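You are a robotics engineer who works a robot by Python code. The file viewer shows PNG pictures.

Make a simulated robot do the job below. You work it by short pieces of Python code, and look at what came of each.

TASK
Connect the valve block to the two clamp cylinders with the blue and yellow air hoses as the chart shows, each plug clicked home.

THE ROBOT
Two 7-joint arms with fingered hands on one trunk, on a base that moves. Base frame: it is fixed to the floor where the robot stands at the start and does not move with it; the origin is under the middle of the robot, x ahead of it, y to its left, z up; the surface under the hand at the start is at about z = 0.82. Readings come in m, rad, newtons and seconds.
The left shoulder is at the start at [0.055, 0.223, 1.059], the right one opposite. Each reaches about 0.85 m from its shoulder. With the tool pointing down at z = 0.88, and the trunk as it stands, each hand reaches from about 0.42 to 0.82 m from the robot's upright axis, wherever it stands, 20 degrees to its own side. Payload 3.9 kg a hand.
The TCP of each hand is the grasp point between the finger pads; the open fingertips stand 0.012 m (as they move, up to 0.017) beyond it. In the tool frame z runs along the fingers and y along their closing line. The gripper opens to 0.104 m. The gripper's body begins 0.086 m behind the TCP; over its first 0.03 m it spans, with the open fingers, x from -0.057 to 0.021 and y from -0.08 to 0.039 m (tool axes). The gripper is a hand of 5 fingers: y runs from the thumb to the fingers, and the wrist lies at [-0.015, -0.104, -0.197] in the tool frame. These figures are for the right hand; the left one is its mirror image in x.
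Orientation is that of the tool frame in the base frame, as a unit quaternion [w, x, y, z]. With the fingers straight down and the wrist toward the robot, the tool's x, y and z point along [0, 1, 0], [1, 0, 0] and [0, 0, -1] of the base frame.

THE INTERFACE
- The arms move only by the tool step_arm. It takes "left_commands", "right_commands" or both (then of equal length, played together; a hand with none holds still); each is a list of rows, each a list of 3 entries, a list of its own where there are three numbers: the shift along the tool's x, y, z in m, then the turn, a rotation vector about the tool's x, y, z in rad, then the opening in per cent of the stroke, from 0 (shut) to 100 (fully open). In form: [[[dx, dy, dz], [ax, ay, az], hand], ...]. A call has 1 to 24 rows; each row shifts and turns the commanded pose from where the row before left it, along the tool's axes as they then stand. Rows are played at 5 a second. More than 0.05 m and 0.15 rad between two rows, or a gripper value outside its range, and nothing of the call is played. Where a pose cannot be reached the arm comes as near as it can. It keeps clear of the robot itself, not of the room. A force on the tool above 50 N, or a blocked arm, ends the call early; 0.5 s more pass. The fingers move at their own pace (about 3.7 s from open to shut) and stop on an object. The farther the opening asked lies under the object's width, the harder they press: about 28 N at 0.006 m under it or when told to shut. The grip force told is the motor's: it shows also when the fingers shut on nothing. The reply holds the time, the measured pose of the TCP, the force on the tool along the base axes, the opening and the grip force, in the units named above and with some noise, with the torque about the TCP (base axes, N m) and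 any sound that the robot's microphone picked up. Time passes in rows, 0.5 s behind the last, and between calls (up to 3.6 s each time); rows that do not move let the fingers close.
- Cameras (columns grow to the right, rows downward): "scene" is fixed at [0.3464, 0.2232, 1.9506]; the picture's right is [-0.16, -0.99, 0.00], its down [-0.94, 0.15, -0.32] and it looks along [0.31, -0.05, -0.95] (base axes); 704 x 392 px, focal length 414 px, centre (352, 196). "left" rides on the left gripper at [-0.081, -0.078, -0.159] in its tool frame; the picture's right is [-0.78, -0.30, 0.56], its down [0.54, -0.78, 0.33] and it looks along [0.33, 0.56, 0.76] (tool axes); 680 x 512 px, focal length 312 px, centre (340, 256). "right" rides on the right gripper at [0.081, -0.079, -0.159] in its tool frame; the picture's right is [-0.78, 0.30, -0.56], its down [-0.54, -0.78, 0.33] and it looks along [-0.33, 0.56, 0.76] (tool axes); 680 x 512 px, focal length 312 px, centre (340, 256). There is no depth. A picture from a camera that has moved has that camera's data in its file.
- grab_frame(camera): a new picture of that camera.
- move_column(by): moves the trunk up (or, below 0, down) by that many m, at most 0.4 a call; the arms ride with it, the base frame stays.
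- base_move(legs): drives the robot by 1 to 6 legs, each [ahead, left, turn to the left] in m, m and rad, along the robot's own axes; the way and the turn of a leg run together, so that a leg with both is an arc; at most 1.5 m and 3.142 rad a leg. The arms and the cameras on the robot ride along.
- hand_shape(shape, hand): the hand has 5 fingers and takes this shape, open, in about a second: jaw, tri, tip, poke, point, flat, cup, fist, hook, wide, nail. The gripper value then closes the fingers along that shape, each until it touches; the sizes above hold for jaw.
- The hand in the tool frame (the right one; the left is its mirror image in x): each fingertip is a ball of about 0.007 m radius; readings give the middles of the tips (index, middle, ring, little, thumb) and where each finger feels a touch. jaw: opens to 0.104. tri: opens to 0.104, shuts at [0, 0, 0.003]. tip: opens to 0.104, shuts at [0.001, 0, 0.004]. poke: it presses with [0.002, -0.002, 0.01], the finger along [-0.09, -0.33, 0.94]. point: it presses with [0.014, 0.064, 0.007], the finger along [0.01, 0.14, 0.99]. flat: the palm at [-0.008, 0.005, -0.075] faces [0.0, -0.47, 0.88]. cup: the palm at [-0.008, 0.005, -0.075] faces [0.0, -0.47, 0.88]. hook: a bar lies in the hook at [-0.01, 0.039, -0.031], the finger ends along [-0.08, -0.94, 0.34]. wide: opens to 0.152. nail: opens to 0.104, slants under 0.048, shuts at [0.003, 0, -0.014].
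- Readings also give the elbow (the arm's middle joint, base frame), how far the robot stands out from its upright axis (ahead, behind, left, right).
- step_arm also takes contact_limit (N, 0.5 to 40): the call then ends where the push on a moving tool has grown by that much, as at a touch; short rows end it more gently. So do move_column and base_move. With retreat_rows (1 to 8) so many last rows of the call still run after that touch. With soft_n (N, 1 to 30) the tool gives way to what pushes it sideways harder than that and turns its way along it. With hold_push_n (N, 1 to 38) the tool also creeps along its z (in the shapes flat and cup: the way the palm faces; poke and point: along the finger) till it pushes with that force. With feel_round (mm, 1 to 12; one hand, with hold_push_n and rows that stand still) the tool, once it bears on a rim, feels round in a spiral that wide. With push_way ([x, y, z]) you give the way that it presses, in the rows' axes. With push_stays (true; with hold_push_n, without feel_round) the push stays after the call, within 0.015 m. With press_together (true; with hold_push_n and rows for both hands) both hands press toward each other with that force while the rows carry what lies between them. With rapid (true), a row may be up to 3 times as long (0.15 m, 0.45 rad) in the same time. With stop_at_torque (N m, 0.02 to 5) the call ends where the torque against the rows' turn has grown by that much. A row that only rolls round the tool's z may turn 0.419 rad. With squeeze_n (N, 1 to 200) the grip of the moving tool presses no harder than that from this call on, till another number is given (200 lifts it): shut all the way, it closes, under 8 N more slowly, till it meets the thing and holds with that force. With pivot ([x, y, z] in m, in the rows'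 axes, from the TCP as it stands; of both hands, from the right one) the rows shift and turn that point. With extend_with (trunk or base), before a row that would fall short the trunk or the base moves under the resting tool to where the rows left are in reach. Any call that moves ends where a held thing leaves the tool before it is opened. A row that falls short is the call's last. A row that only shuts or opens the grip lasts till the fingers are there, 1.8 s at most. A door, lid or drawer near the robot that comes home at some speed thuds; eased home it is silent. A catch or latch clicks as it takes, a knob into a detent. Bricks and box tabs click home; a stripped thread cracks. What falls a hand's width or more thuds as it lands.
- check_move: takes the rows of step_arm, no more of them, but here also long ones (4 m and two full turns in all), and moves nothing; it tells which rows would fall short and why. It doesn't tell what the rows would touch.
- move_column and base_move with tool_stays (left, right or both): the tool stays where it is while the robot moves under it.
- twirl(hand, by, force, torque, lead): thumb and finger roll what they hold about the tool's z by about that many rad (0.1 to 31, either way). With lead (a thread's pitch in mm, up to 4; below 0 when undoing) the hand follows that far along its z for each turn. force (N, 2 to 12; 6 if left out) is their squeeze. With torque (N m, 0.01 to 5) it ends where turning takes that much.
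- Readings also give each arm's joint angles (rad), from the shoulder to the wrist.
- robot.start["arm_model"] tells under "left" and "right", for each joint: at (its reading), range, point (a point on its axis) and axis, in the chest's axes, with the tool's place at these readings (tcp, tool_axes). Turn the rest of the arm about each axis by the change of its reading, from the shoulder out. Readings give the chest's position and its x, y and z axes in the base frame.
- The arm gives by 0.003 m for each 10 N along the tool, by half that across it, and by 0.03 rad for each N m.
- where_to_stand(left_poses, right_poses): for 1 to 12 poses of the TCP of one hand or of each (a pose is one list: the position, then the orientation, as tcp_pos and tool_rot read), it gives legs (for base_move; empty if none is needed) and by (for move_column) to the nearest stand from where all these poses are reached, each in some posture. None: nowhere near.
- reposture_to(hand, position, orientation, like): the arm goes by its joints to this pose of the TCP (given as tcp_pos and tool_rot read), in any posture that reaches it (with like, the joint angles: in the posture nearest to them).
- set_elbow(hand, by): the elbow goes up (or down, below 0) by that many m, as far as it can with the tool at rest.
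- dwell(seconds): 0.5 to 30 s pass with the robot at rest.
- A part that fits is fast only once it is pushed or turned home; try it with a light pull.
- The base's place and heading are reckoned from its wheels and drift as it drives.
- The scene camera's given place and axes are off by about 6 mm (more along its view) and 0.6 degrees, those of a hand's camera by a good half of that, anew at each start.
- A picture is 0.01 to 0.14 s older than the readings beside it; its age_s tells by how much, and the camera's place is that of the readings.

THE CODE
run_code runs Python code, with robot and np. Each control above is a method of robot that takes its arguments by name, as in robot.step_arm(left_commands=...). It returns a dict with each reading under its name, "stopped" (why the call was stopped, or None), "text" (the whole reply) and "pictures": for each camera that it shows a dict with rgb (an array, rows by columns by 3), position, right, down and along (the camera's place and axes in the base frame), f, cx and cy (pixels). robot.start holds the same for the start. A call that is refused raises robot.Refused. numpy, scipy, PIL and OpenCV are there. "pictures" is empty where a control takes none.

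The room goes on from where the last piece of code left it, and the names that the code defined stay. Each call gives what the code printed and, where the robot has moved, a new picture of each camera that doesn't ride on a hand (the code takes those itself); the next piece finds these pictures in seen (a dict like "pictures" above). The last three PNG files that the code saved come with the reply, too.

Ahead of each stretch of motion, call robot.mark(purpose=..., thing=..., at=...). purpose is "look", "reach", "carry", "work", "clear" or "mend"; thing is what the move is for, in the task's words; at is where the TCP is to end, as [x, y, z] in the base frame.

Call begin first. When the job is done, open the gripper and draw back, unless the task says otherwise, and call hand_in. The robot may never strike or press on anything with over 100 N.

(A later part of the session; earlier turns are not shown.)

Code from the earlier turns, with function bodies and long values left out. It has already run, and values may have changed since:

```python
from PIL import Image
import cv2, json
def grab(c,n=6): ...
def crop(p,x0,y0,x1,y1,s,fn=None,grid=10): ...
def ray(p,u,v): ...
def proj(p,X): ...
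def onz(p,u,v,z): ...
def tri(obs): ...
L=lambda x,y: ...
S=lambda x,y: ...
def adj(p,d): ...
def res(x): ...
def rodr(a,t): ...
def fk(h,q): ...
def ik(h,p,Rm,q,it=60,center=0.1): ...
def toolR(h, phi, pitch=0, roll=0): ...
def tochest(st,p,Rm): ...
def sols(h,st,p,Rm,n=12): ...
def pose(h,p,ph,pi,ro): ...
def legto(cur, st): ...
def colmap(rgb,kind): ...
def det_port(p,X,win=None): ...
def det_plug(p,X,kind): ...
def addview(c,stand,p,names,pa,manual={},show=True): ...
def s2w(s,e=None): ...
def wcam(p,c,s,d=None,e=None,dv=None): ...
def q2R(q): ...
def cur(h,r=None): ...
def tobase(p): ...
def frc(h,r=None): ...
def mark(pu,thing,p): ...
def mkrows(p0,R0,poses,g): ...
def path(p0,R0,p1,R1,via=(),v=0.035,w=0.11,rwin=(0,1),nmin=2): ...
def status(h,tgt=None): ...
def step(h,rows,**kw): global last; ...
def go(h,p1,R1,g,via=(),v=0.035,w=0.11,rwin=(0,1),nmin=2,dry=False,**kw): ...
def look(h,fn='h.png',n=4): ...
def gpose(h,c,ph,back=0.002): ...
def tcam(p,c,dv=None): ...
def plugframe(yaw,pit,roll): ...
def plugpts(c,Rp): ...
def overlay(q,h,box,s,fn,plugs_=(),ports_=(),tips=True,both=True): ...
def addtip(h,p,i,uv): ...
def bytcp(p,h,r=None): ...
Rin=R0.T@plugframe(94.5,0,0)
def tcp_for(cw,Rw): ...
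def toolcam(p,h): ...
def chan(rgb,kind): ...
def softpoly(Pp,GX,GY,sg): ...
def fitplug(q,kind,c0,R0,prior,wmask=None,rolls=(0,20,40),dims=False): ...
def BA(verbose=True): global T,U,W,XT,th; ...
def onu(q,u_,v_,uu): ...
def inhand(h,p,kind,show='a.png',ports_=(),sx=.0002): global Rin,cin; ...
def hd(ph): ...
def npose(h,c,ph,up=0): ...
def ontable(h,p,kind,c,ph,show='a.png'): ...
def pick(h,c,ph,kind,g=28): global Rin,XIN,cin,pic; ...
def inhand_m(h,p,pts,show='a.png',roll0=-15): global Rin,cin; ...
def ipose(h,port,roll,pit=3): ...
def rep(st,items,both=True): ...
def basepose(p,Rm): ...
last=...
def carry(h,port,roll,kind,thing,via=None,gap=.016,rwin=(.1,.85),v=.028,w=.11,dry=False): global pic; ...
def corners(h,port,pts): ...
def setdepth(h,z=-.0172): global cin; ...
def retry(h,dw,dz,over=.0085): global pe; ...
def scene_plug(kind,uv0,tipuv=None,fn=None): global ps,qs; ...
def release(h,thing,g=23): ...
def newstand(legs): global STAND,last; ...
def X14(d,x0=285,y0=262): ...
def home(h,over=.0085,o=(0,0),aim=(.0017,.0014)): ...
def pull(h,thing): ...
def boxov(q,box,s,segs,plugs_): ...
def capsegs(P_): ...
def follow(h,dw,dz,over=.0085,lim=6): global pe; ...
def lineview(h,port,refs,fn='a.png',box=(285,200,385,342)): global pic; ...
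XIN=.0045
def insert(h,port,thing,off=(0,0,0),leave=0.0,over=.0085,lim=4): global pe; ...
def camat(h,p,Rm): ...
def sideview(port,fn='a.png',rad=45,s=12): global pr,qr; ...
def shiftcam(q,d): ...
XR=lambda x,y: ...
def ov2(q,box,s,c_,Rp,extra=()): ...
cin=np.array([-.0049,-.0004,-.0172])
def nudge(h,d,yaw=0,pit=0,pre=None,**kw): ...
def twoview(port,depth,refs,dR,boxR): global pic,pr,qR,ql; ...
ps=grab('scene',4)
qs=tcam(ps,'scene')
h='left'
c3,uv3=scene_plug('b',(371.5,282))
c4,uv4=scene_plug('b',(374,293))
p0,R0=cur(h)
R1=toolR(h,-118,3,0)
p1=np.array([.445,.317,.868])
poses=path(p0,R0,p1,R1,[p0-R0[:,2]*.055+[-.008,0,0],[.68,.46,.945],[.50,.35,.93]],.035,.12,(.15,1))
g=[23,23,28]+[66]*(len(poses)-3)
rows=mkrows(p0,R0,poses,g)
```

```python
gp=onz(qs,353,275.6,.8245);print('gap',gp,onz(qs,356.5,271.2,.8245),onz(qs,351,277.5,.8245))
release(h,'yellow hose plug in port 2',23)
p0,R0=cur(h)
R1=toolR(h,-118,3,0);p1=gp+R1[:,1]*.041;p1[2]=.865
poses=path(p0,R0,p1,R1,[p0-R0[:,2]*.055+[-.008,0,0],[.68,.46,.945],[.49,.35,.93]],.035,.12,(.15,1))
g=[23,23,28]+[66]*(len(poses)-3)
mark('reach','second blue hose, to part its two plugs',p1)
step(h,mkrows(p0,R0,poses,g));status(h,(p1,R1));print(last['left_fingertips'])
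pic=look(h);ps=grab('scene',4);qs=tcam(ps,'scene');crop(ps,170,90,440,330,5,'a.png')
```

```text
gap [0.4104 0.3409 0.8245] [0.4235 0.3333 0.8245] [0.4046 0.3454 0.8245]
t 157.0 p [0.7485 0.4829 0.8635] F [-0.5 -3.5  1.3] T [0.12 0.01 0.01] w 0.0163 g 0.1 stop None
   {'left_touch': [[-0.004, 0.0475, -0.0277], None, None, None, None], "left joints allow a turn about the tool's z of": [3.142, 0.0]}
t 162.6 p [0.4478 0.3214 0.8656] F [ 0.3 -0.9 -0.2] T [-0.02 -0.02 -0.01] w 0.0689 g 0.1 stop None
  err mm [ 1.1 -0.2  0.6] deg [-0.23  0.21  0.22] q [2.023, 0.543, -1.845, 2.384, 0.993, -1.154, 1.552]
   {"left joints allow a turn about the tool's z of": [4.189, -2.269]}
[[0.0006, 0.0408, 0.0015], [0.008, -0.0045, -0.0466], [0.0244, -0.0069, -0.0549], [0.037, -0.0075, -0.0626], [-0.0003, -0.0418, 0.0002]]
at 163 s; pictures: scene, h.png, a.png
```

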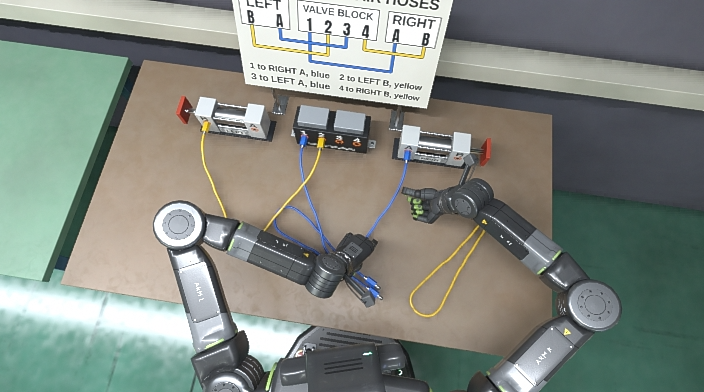

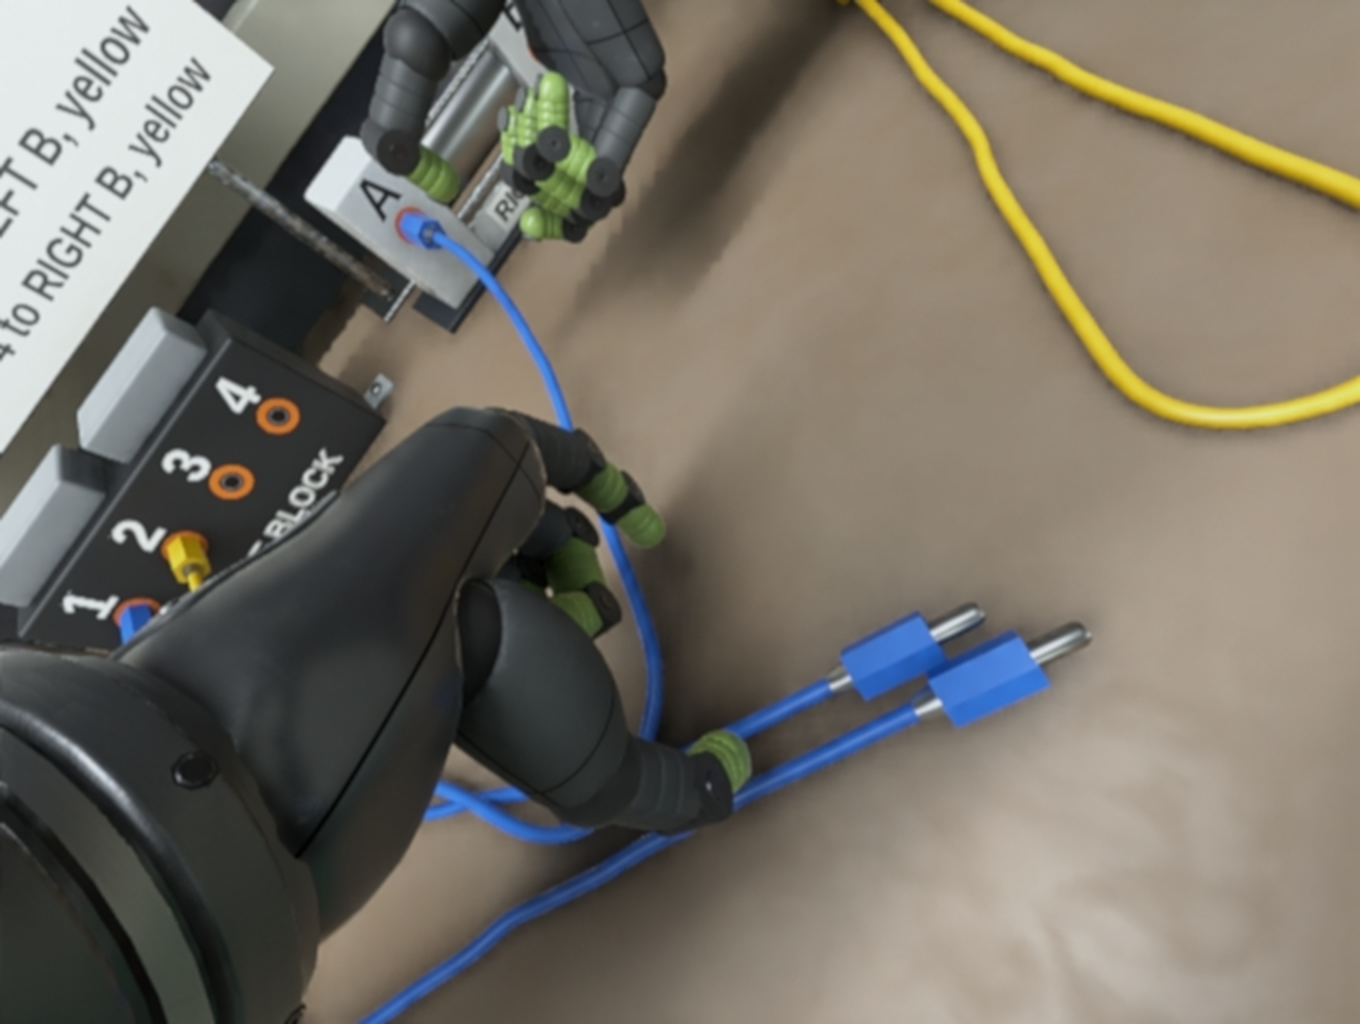

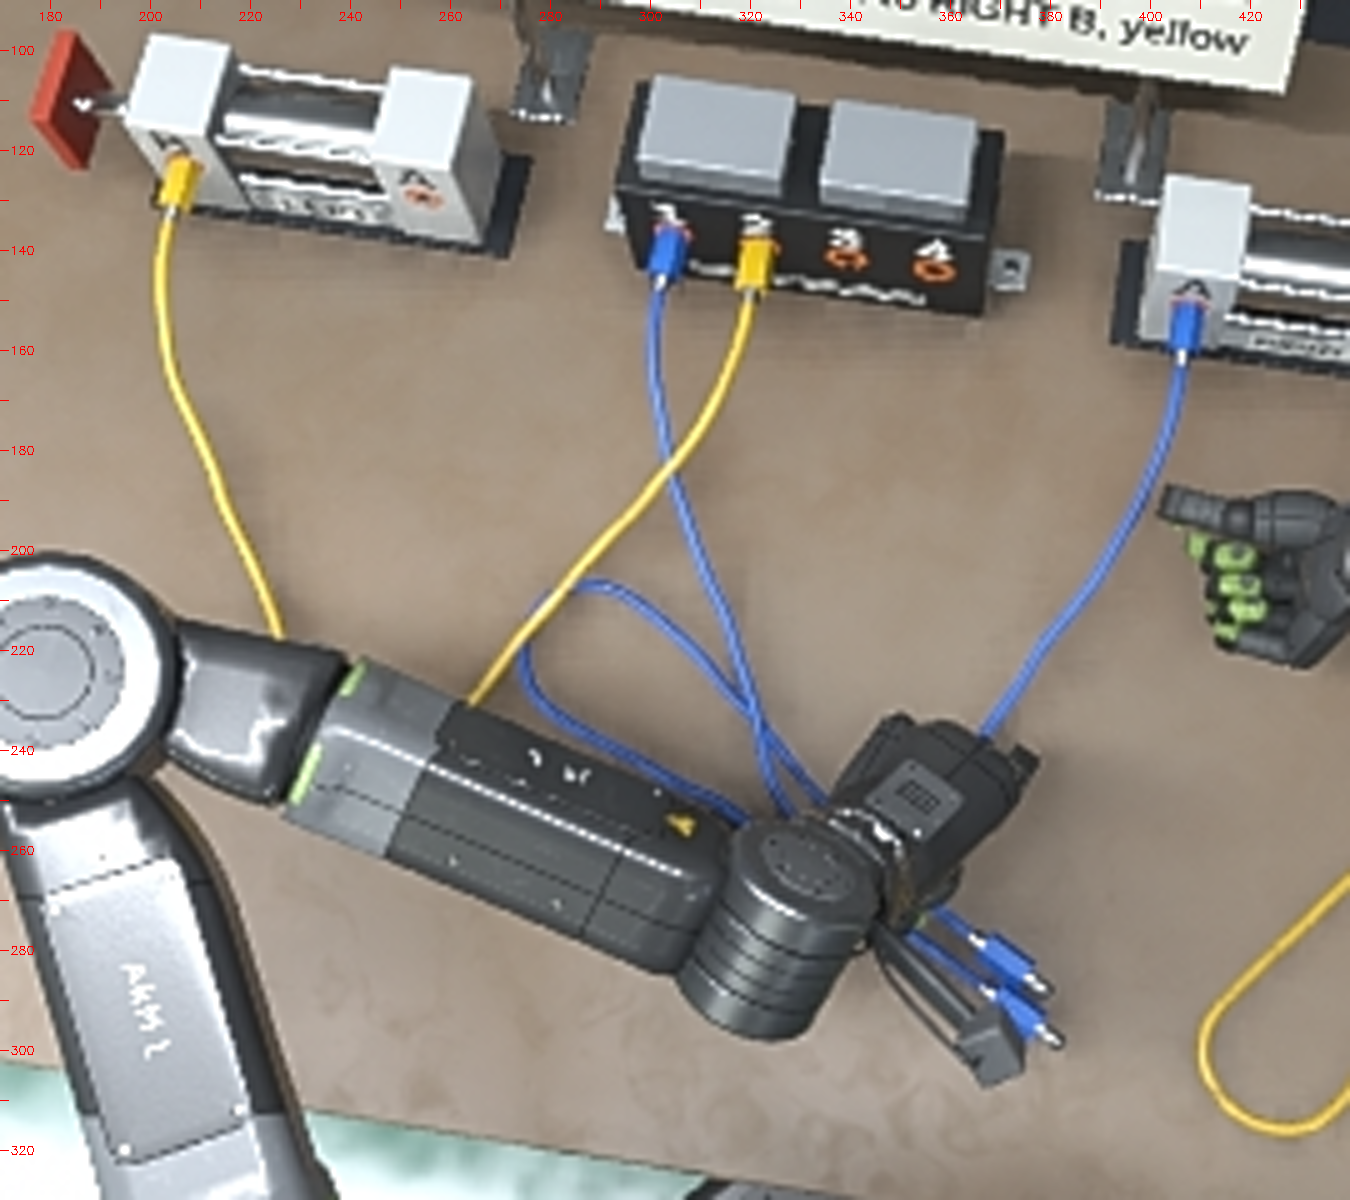

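```python
q=tcam(bytcp(pic,h),h)
for n,(u_,v_,z_) in dict(b3c=(892,655,.830),b3tip=(982,611,.830),b3col=(832,686,.830),b3h=(745,727,.828),b4c=(988,679,.830),b4tip=(1088,631,.83),b4col=(916,713,.83),b4h=(760,790,.827),b4h2=(640,850,.825),bight=(560,835,.829)).items():
    print(n,onz(q,u_/2,v_/2,z_))
p0,R0=cur(h);th=p0+R0@last['left_fingertips'][4];ix=p0+R0@last['left_fingertips'][0];print('thumb',th,'index',ix)
im=cv2.resize(pic['rgb'],None,fx=4,fy=4,interpolation=cv2.INTER_CUBIC)
for c_ in (th,ix):
    pts=np.array([proj(q,np.array([c_[0]+.007*np.cos(a),c_[1]+.007*np.sin(a),.829])) for a in np.linspace(0,6.3,30)])
    cv2.polylines(im,[((pts+.5)*4).astype(np.int32)],True,(255,0,0),2)
Image.fromarray(im[1000:1900,900:2300]).save('a.png')
print([j['range'] for j in robot.start['arm_model']['left']['joints']] if 'joints' in robot.start['arm_model']['left'] else robot.start['arm_model']['left'].keys())
```

```text
b3c [0.3996 0.2883 0.83  ]
b3tip [0.3855 0.2619 0.83  ]
b3col [0.4094 0.3078 0.83  ]
b3h [0.4263 0.3377 0.828 ]
b4c [0.3738 0.2781 0.83  ]
b4tip [0.3605 0.2518 0.83  ]
b4col [0.3842 0.2985 0.83  ]
b4h [0.41   0.3498 0.827 ]
b4h2 [0.4331 0.3963 0.825 ]
bight [0.4609 0.4159 0.829 ]
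thumb [0.4106 0.3406 0.8655] index [0.4841 0.3029 0.864 ]
dict_keys(['at', 'range', 'point', 'axis', 'slides', 'tcp', 'tool_axes'])
at 163 s; pictures: a.png
```

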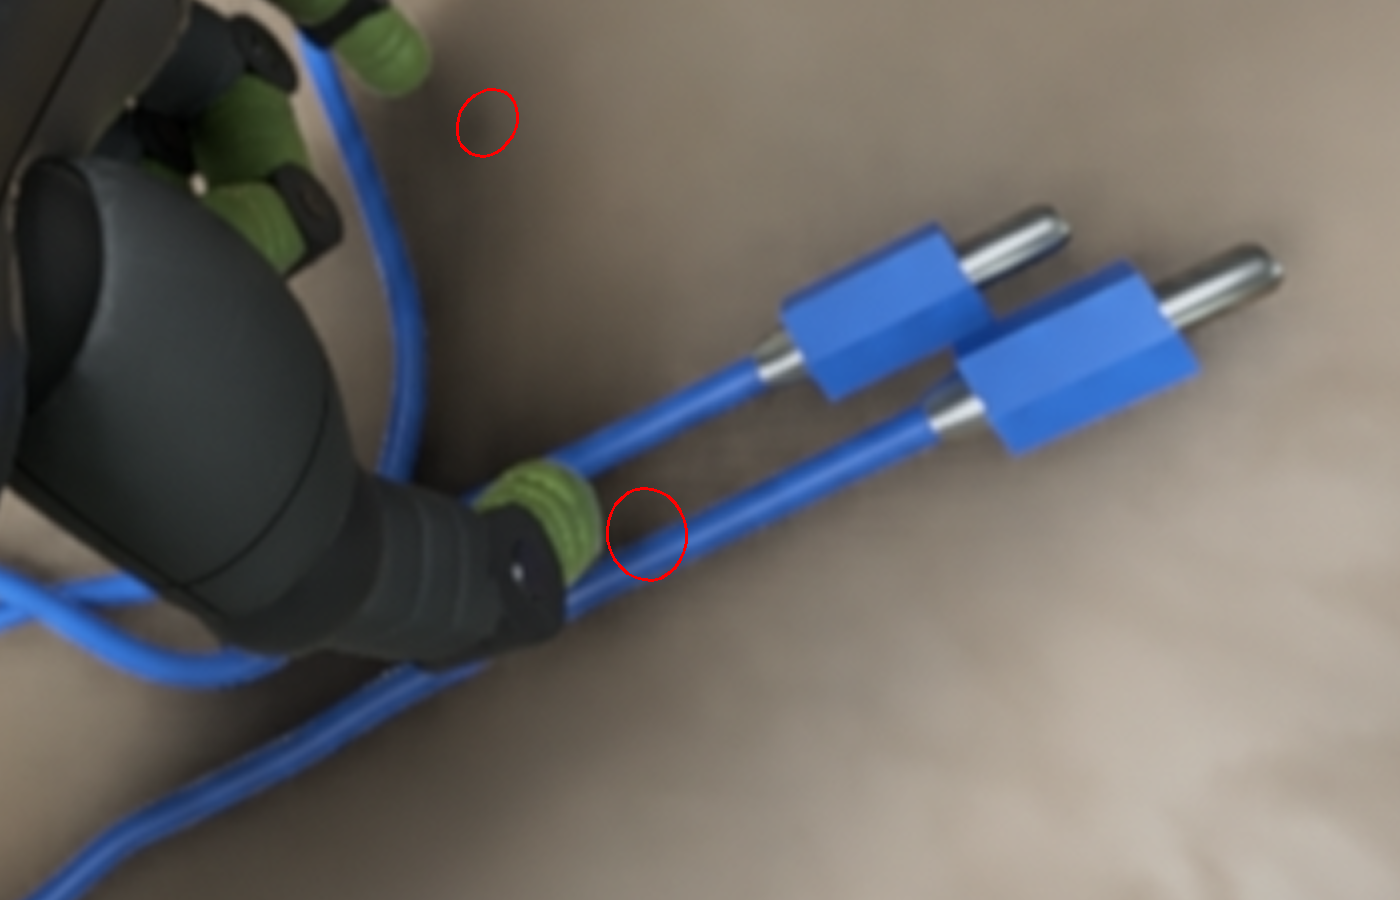

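```python
c3=np.array([.3996,.2883,.83]);ph3=-118
pa=p0+[.0042,-.0022,0];pa[2]=.8325
pb=c3-.008*hd(ph3)-.005*hd(ph3+90);pb[2]=.8325
go(h,pb,R1,66,dry=True);go(h,*npose(h,c3,ph3,0),66,dry=True)
mark('work','second blue hose: ease its two plugs apart',pb)
go(h,pa,R1,66,via=[pa+[0,0,.02]],v=.012,contact_limit=2.5)
pic=look(h)
```

```text
4 every row is in reach
left fingertips at the last pose, as now bent (base frame): [[0.489, 0.123, 0.831], [0.466, 0.163, 0.879], [0.476, 0.177, 0.886], [0.485, 0.186, 0.893], [0.432, 0.184, 0.833]]
4 every row is in reach
left fingertips at the last pose, as now bent (base frame): [[0.49, 0.116, 0.813], [0.468, 0.158, 0.86], [0.479, 0.173, 0.866], [0.488, 0.182, 0.872], [0.434, 0.177, 0.813]]
t 164.4 p [0.4526 0.3191 0.834 ] F [ 0.1 -0.3 -0.5] T [-0.01 -0.03 -0.01] w 0.0689 g 0.1 stop None
  err mm [ 0.6 -0.2  1.5] deg [-0.02 -0.22  0.08] q [1.93, 0.524, -1.895, 2.363, 0.855, -1.157, 1.581]
   {"left joints allow a turn about the tool's z of": [0.698, -1.571]}
at 164 s; pictures: scene, h.png
```

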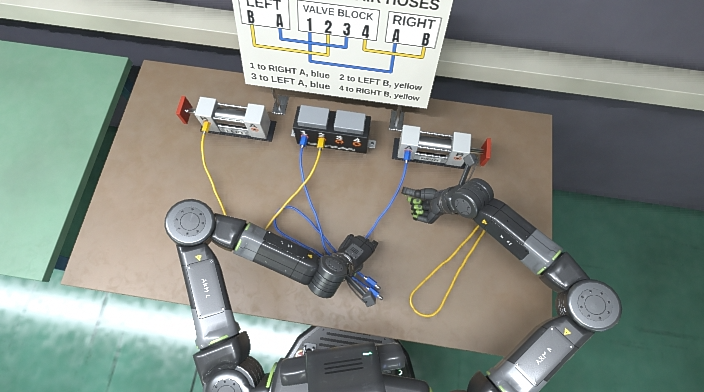

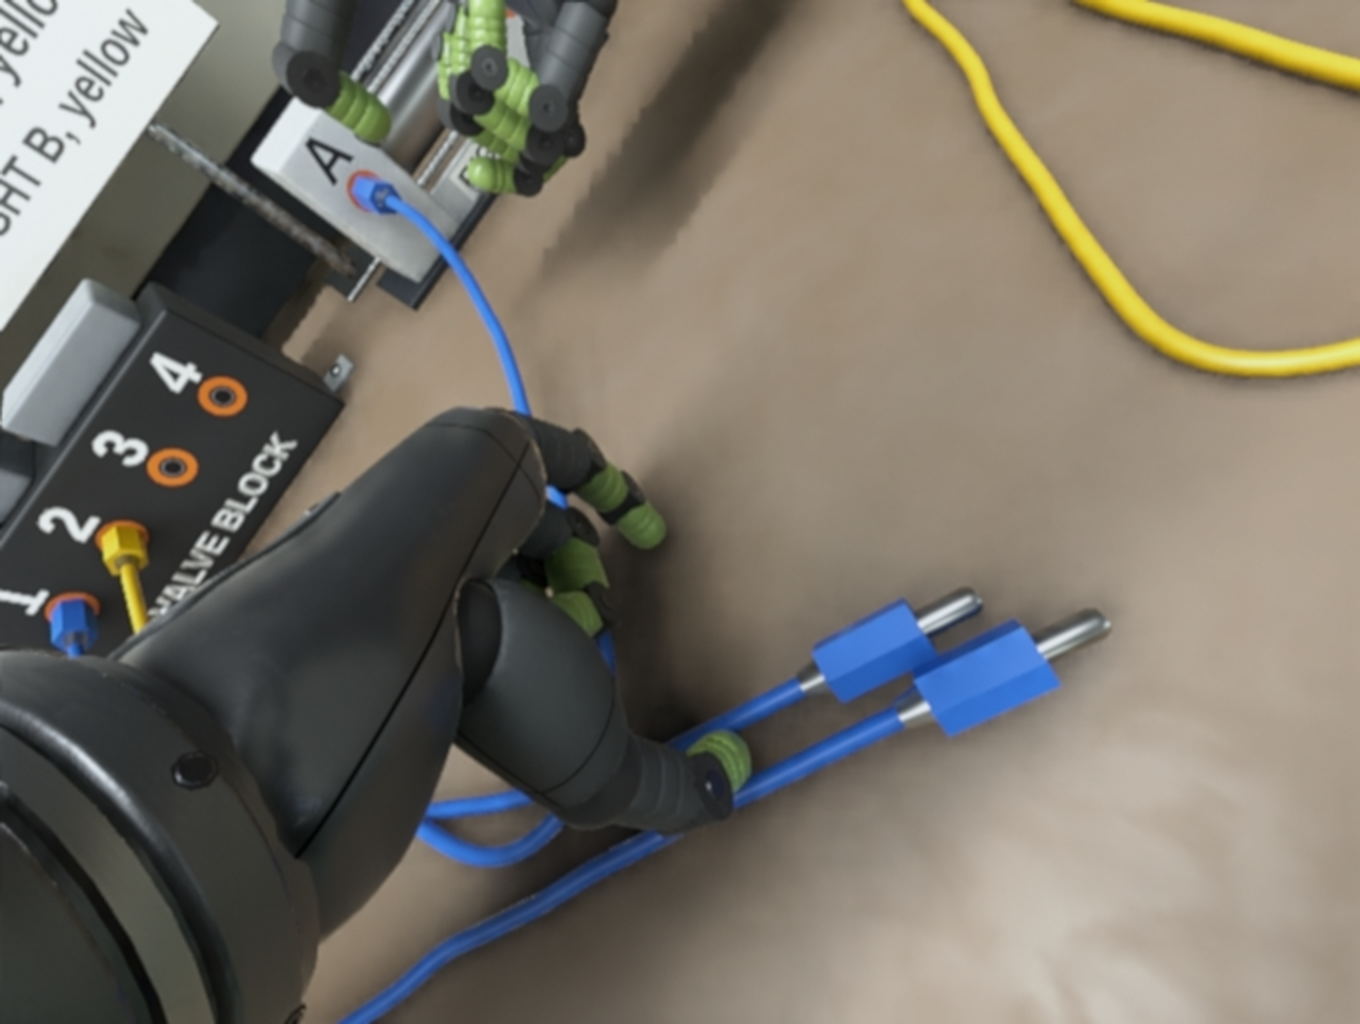

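```python
p0,R0=cur(h);pb[2]=.832
v1=p0-.012*hd(ph3+90)+.012*hd(ph3);v1[2]=.8313
go(h,pb,R1,66,via=[v1],v=.012)
pic=look(h)
```

```text
t 166.3 p [0.3991 0.2988 0.8317] F [0.2 0.5 0.3] T [-0.02 -0.01  0.04] w 0.067 g 0.1 stop None
  err mm [ 0.2  1.  -0.3] deg [-0.15  0.27 -0.04] q [1.915, 0.382, -1.873, 2.468, 0.827, -1.306, 1.782]
   {"left joints allow a turn about the tool's z of": [0.873, -1.396]}
at 166 s; pictures: scene, h.png
```

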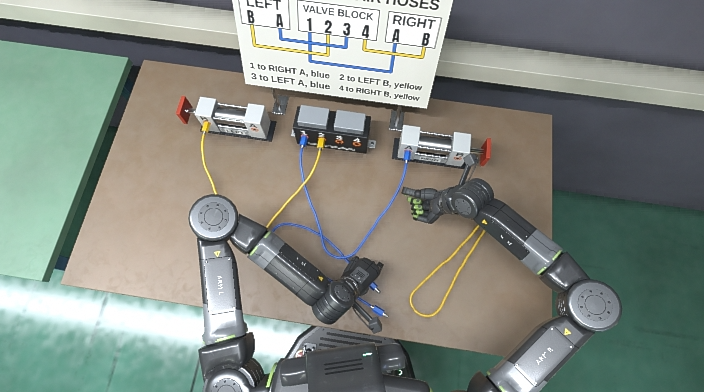

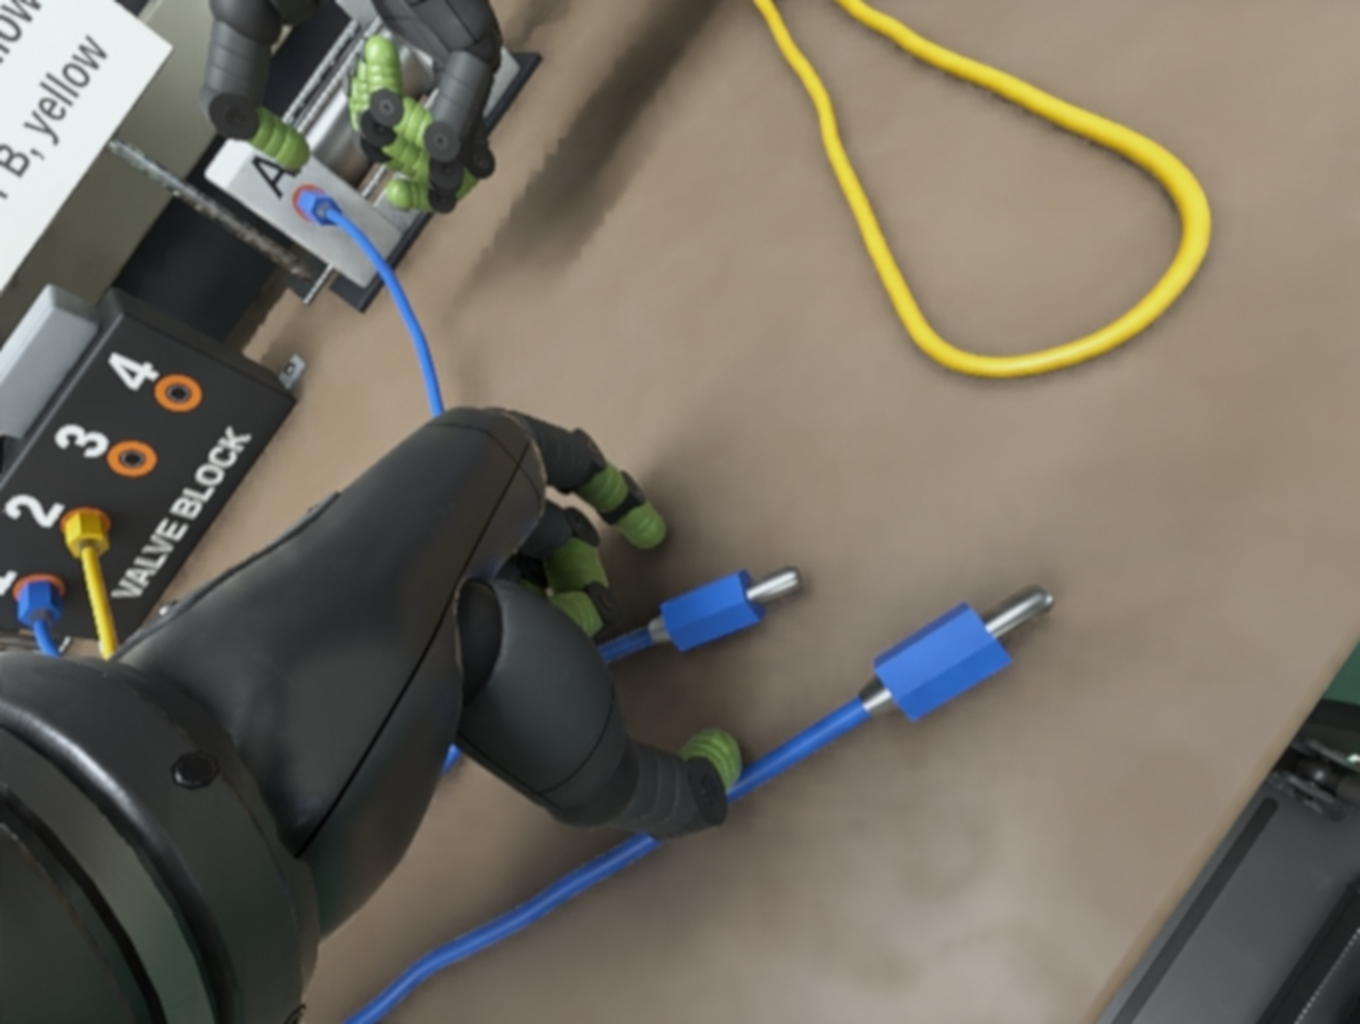

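```python
q=tcam(bytcp(pic,h),h)
for n,(u_,v_,z_) in dict(b3c=(711,611,.830),b3tip=(798,575,.830),b3col=(650,634,.830),b4c=(942,661,.830),b4tip=(1048,598,.83),b4col=(866,704,.83)).items():
    print(n,onz(q,u_/2,v_/2,z_))
c3,ph3=ontable(h,pic,'b',onz(q,711/2,611/2,.83),-118,'a.png')
ps=grab('scene',4);qs=tcam(ps,'scene');crop(ps,170,90,440,340,5,'b.png')
```

```text
b3c [0.3938 0.2874 0.83  ]
b3tip [0.3763 0.2626 0.83  ]
b3col [0.4079 0.306  0.83  ]
b4c [0.3301 0.2604 0.83  ]
b4tip [0.3187 0.2335 0.83  ]
b4col [0.3392 0.2807 0.83  ]
plug [0.3935 0.2866 0.83  ] moved [-0.3 -0.8 -0. ] yaw -125.7 roll 0.8 cost 284
at 166 s; pictures: a.png, b.png
```

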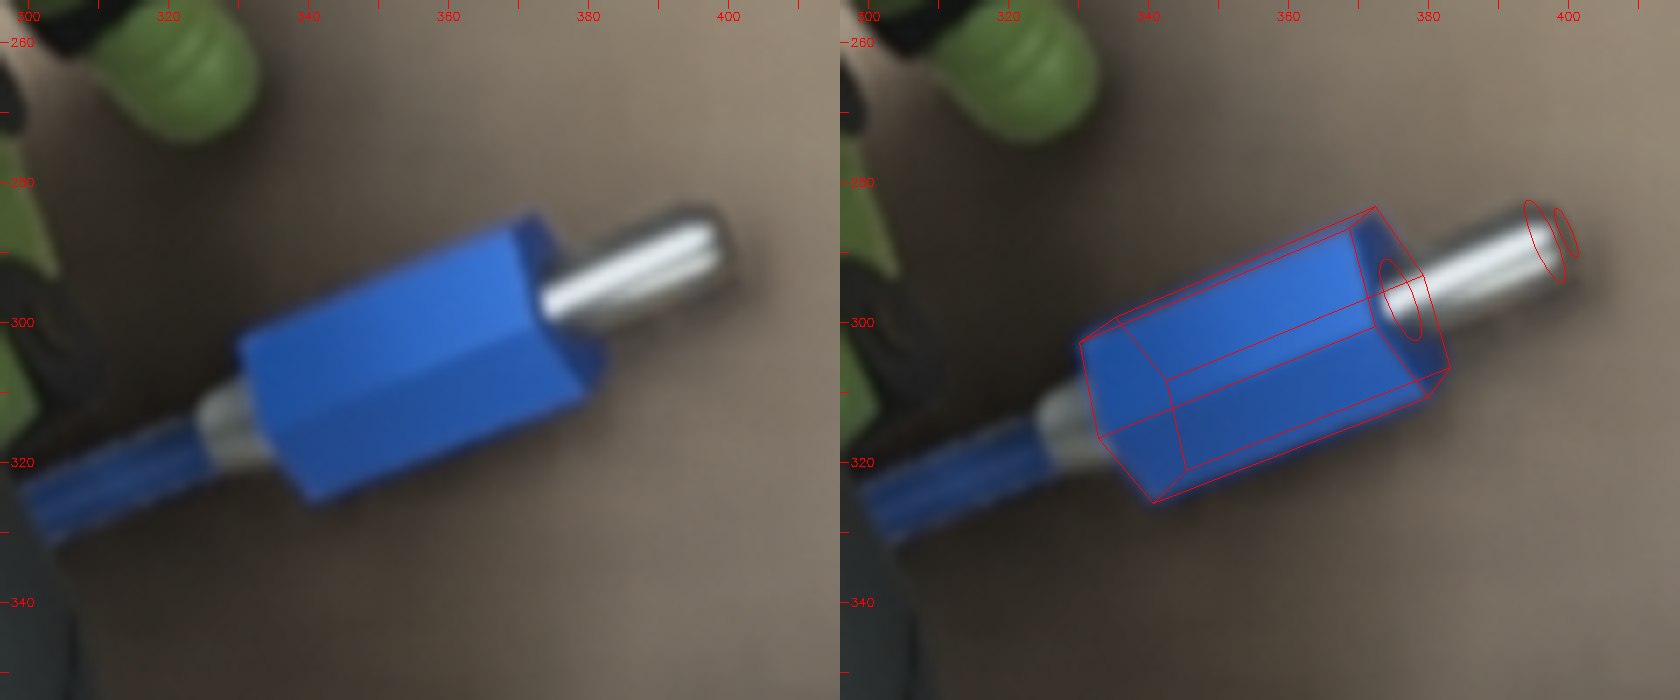

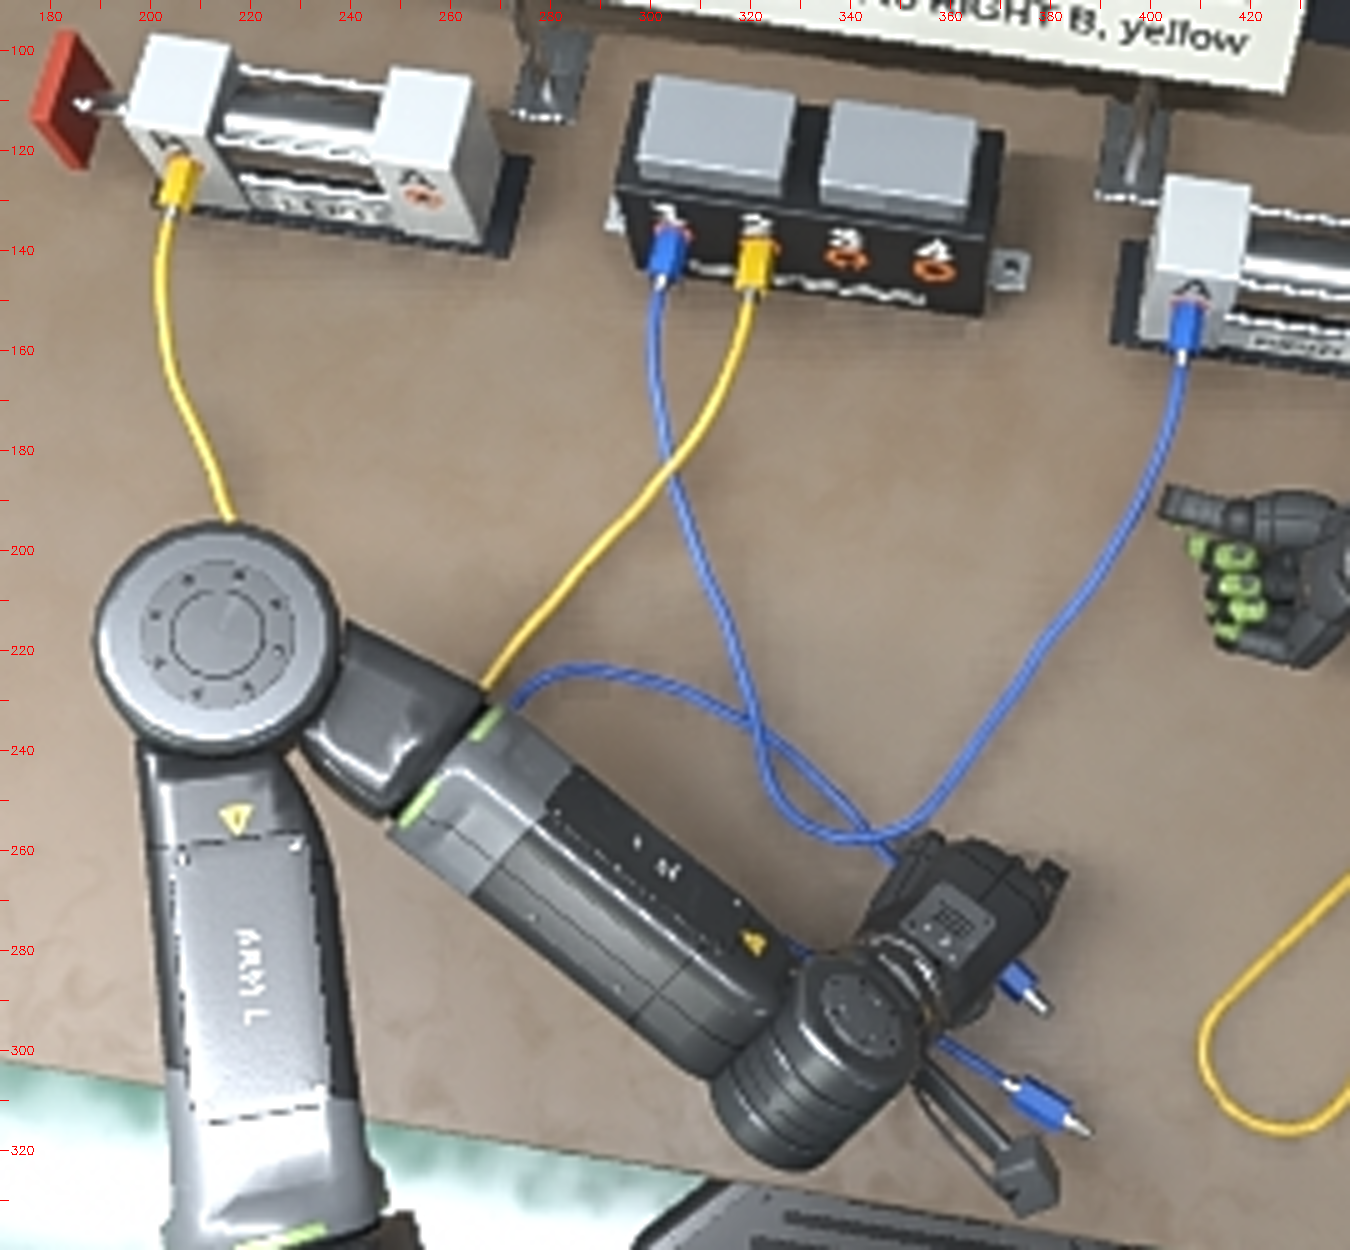

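```python
mark('reach','second blue hose plug',npose(h,c3,ph3)[0])
go(h,*npose(h,c3,ph3,.018),28,nmin=5)
pic=look(h);c3,ph3=ontable(h,pic,'b',c3,ph3,'a.png')
```

```text
t 167.9 p [0.3967 0.2892 0.8307] F [0.  0.5 0.7] T [-0.04  0.04  0.02] w 0.0292 g 0.1 stop None
  err mm [-0.2 -0.1 -0.8] deg [-0.11 -0.39  0.07] q [1.894, 0.436, -1.881, 2.461, 0.778, -1.166, 1.662]
   {"left joints allow a turn about the tool's z of": [0.873, -1.571]}
plug [0.3924 0.2869 0.83  ] moved [-1.1  0.3 -0. ] yaw -125.7 roll 2.3 cost 137
at 168 s; pictures: scene, h.png, a.png
```

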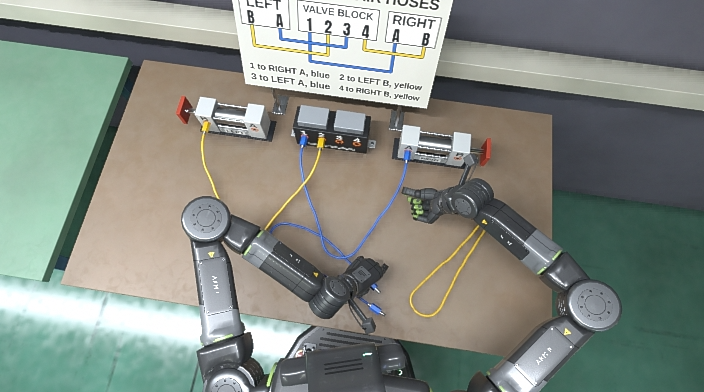

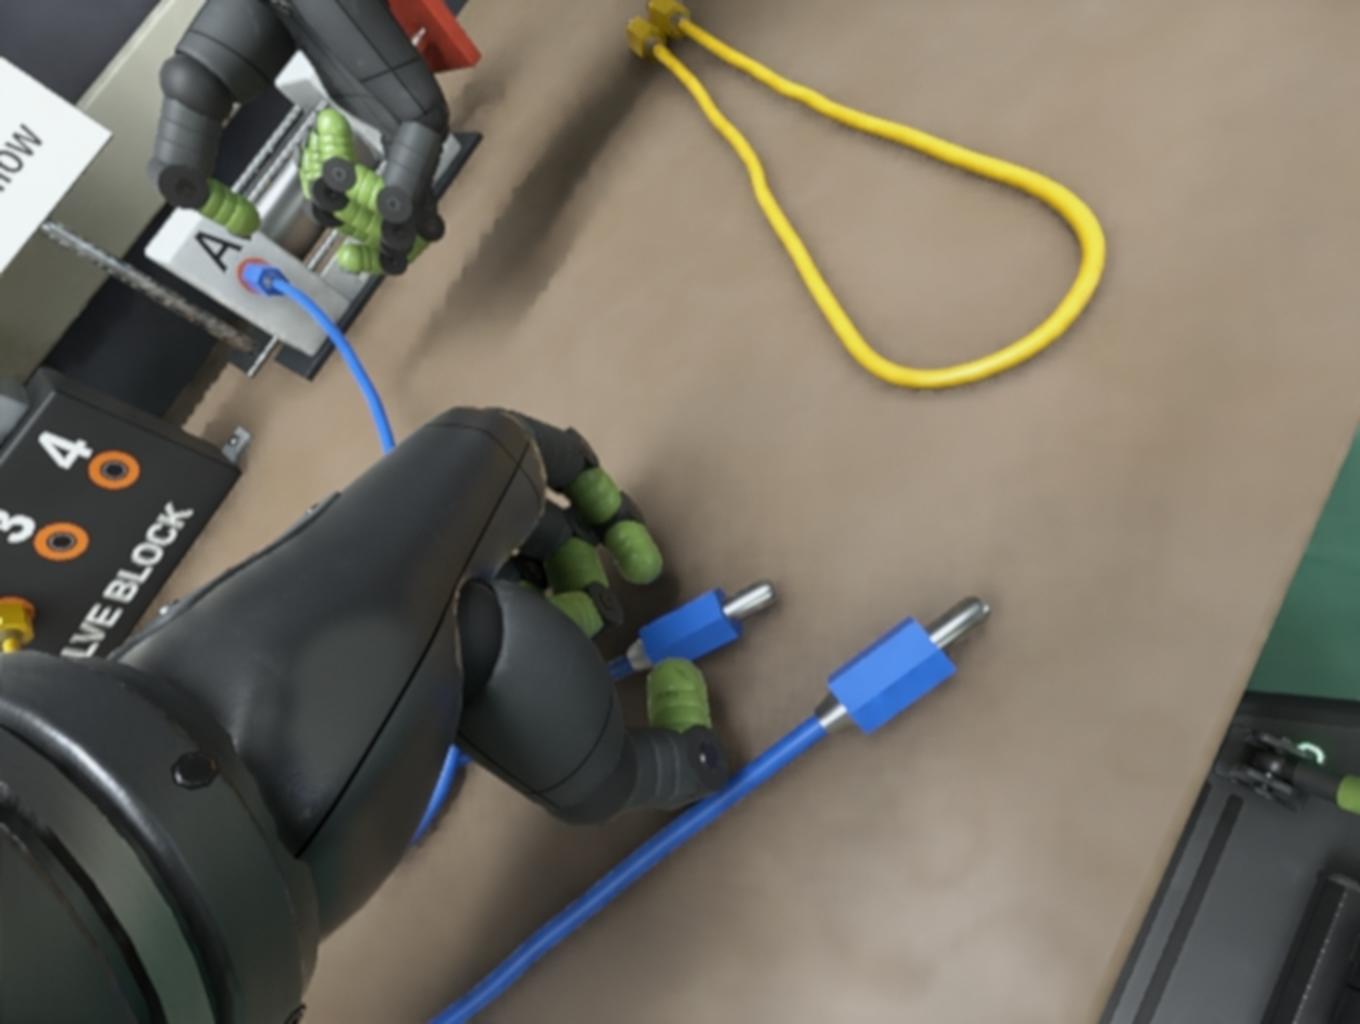

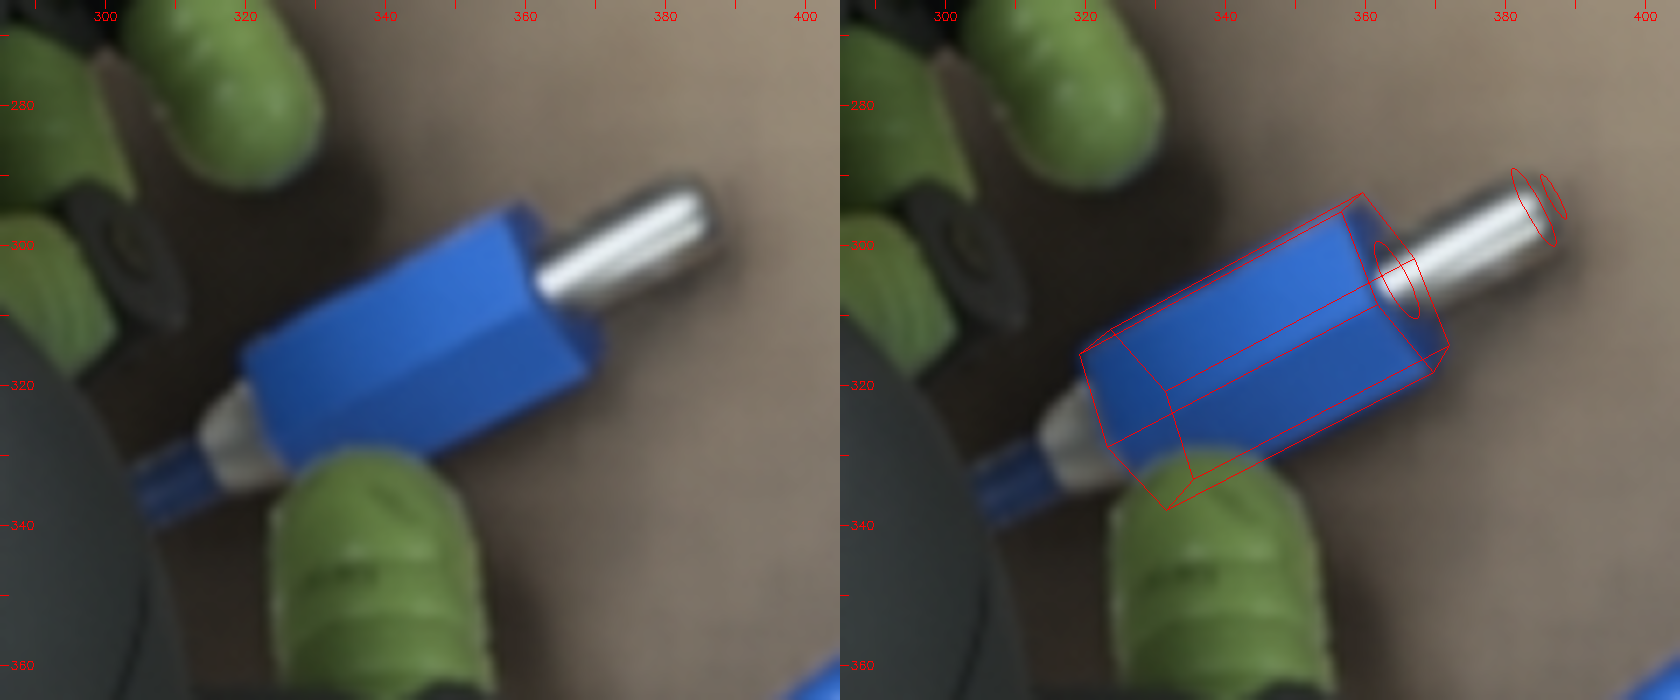

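```python
q=tcam(bytcp(pic,h),h);qt=toolcam(pic,h);p0,R0=cur(h)
def ray(q,u,v):
    d=np.array(q['along'])+np.array(q['right'])*(u-q['cx'])/q['f']+np.array(q['down'])*(v-q['cy'])/q['f'];return d
def onx(q,u,v,x):
    d=ray(q,u,v);o=np.array(q['position']);return o+d*(x-o[0])/d[0]
print(last['left_fingertips'])
print('knuckle axle',[onx(qt,707/2,757/2,x) for x in (-.010,-.012,-.014)],'tip',onx(qt,676/2,688/2,-.002))
pp,RR=npose(h,c3,ph3)
for u_,v_,z_ in [(815,727,.83),(760,770,.829),(720,803,.828),(680,832,.827),(600,895,.826)]:
    X=onz(q,u_/2,v_/2,z_);print(X,'in pick tool frame',RR.T@(X-pp))
crop(pic,280,300,440,430,8,'a.png')
```

```text
[[-0.0014, 0.0208, -0.0138], [0.008, -0.0045, -0.0466], [0.0244, -0.007, -0.0554], [0.036, -0.0081, -0.0617], [-0.0024, -0.0227, -0.0152]]
knuckle axle [array([-0.01  , -0.0455, -0.0248]), array([-0.012 , -0.0465, -0.0285]), array([-0.014 , -0.0474, -0.0321])] tip [-0.002  -0.0226 -0.0152]
Traceback (most recent call last):
  File "code79", line 10, in <module>
    X=onz(q,u_/2,v_/2,z_);print(X,'in pick tool frame',RR.T@(X-pp))
  File "code3", line 12, in onz
    o,d=ray(p,u,v); return o+d*(z-o[2])/d[2]
    ^^^
ValueError: too many values to unpack (expected 2)
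at 168 s; pictures: none, as the robot has not moved
```

```python
import linecache
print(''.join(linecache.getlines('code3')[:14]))
def ray(q,u,v):
    return np.array(q['position']),np.array(q['along'])+np.array(q['right'])*(u-q['cx'])/q['f']+np.array(q['down'])*(v-q['cy'])/q['f']
def onx(q,u,v,x):
    o,d=ray(q,u,v);return o+d*(x-o[0])/d[0]
for u_,v_,z_ in [(815,727,.83),(760,770,.829),(720,803,.828),(680,832,.827),(600,895,.826)]:
    X=onz(q,u_/2,v_/2,z_);print(X,'in pick tool frame',RR.T@(X-pp))
crop(pic,280,300,440,430,8,'a.png')
```

```text
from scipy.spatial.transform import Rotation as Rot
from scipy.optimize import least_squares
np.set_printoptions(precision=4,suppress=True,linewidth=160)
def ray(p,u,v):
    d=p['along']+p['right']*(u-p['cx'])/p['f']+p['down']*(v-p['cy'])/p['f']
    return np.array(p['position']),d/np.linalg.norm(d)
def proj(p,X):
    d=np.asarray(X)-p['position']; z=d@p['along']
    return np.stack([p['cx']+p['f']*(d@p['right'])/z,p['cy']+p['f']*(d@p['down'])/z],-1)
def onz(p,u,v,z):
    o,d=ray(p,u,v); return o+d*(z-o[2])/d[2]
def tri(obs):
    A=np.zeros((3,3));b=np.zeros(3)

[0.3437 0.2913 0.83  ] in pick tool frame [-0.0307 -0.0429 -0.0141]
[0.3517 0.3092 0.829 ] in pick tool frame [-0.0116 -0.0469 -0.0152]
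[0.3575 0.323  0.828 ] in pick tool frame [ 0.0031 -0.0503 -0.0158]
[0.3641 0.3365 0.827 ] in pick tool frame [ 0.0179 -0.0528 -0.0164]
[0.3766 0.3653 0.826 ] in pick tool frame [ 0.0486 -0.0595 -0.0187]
at 168 s; pictures: a.png
```

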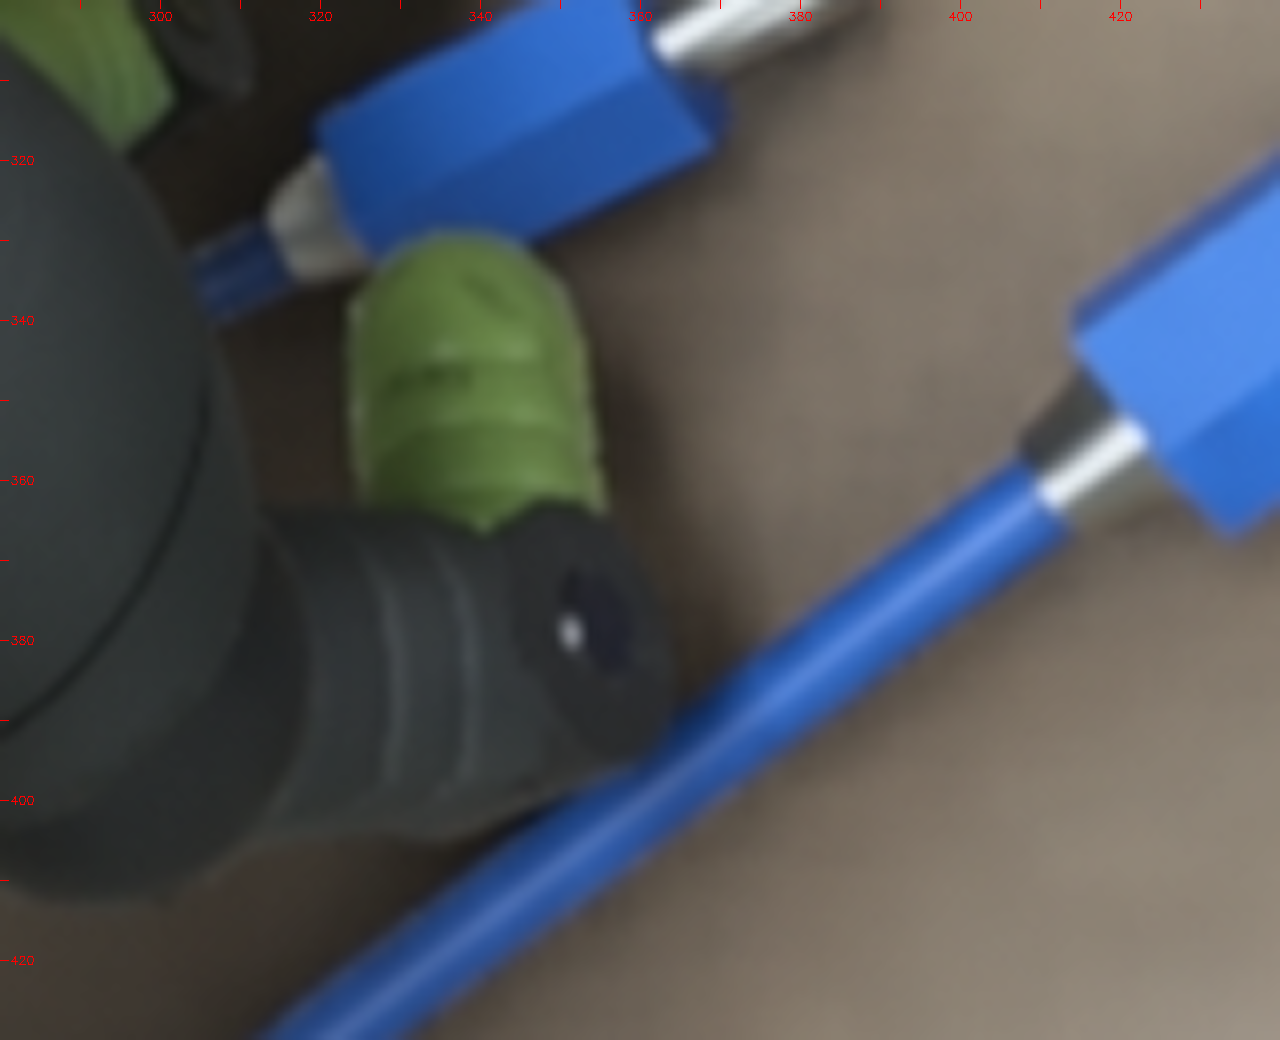

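```python
def ray(p,u,v):
    d=p['along']+p['right']*(u-p['cx'])/p['f']+p['down']*(v-p['cy'])/p['f']
    return np.array(p['position']),d/np.linalg.norm(d)
def pick(h,c,ph,kind,g=28):
    global cin,Rin,XIN,pic
    s=1 if h=='right' else -1
    p1,R1=npose(h,c,ph,.003)
    go(h,p1,R1,g,via=[p1+[0,0,.6*(cur(h)[0][2]-p1[2])]],v=.012)
    p0,R0=cur(h);e=R0.T@((p1-p0)*[1,1,0]);e=e*0.7 if np.linalg.norm(e)>.001 else e*0
    step(h,[[list(e),[0,0,0],g]]+[[[0,0,0],[0,0,0],g]]*3,hold_push_n=3.5);status(h)
    step(h,[[[0,0,0],[0,0,0],0]],hold_push_n=3.5,squeeze_n=5);status(h,npose(h,c,ph));print(np.array(last[h+'_fingertips'])[[0,4]])
    p0,R0=cur(h);ci=R0.T@(c-p0);XIN=s*ci[0];print('expected',ci)
    pic=grab(h,4);inhand(h,pic,kind)
pick(h,c3+[.0004,0,0],ph3,'b')
```

```text
t 169.0 p [0.3962 0.2896 0.8177] F [-1.   1.1  0.6] T [-0.04  0.02  0.  ] w 0.0294 g 0.0 stop None
  err mm [ 0.1 -0.1  1.2] deg [-0.09  0.31 -0.41] q [1.855, 0.44, -1.906, 2.452, 0.733, -1.154, 1.655]
   {"left joints allow a turn about the tool's z of": [1.047, -1.571]}
t 170.0 p [0.396  0.2897 0.815 ] F [-0.3  0.5  2.3] T [ 0.04  0.12 -0.06] w 0.0291 g 0.2 stop None
   {'left_mean force': [0.41, 0.46, 1.17], 'right_mean force': [-0.1, -0.22, -0.15], "left joints allow a turn about the tool's z of": [1.047, -1.571]}
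t 171.6 p [0.3956 0.2892 0.8145] F [-1.2  1.3  2.9] T [0.04 0.04 0.  ] w 0.0109 g 4.8 stop None
  err mm [-0.5 -0.5  1. ] deg [-0.18  0.25 -0.26] q [1.848, 0.442, -1.911, 2.449, 0.724, -1.152, 1.653]
   {'left_touch': [[-0.0034, 0.0069, -0.0127], None, None, None, [-0.0026, -0.0113, -0.0127]], "left joints allow a turn about the tool's z of": [1.047, -1.571]}
[[-0.0034  0.0122 -0.013 ]
 [-0.0037 -0.0159 -0.0142]]
expected [-0.0052 -0.0007 -0.015 ]
cin [-0.0054 -0.0013 -0.0136] yaw,pitch,roll in hand [ -2.6  -9.9 -54.4] cost 271
  centre [0.3921 0.2869 0.8286] tip [0.3735 0.2635 0.8267] yaw,pitch [-128.5   -3.7]
at 172 s; pictures: scene, a.png
```

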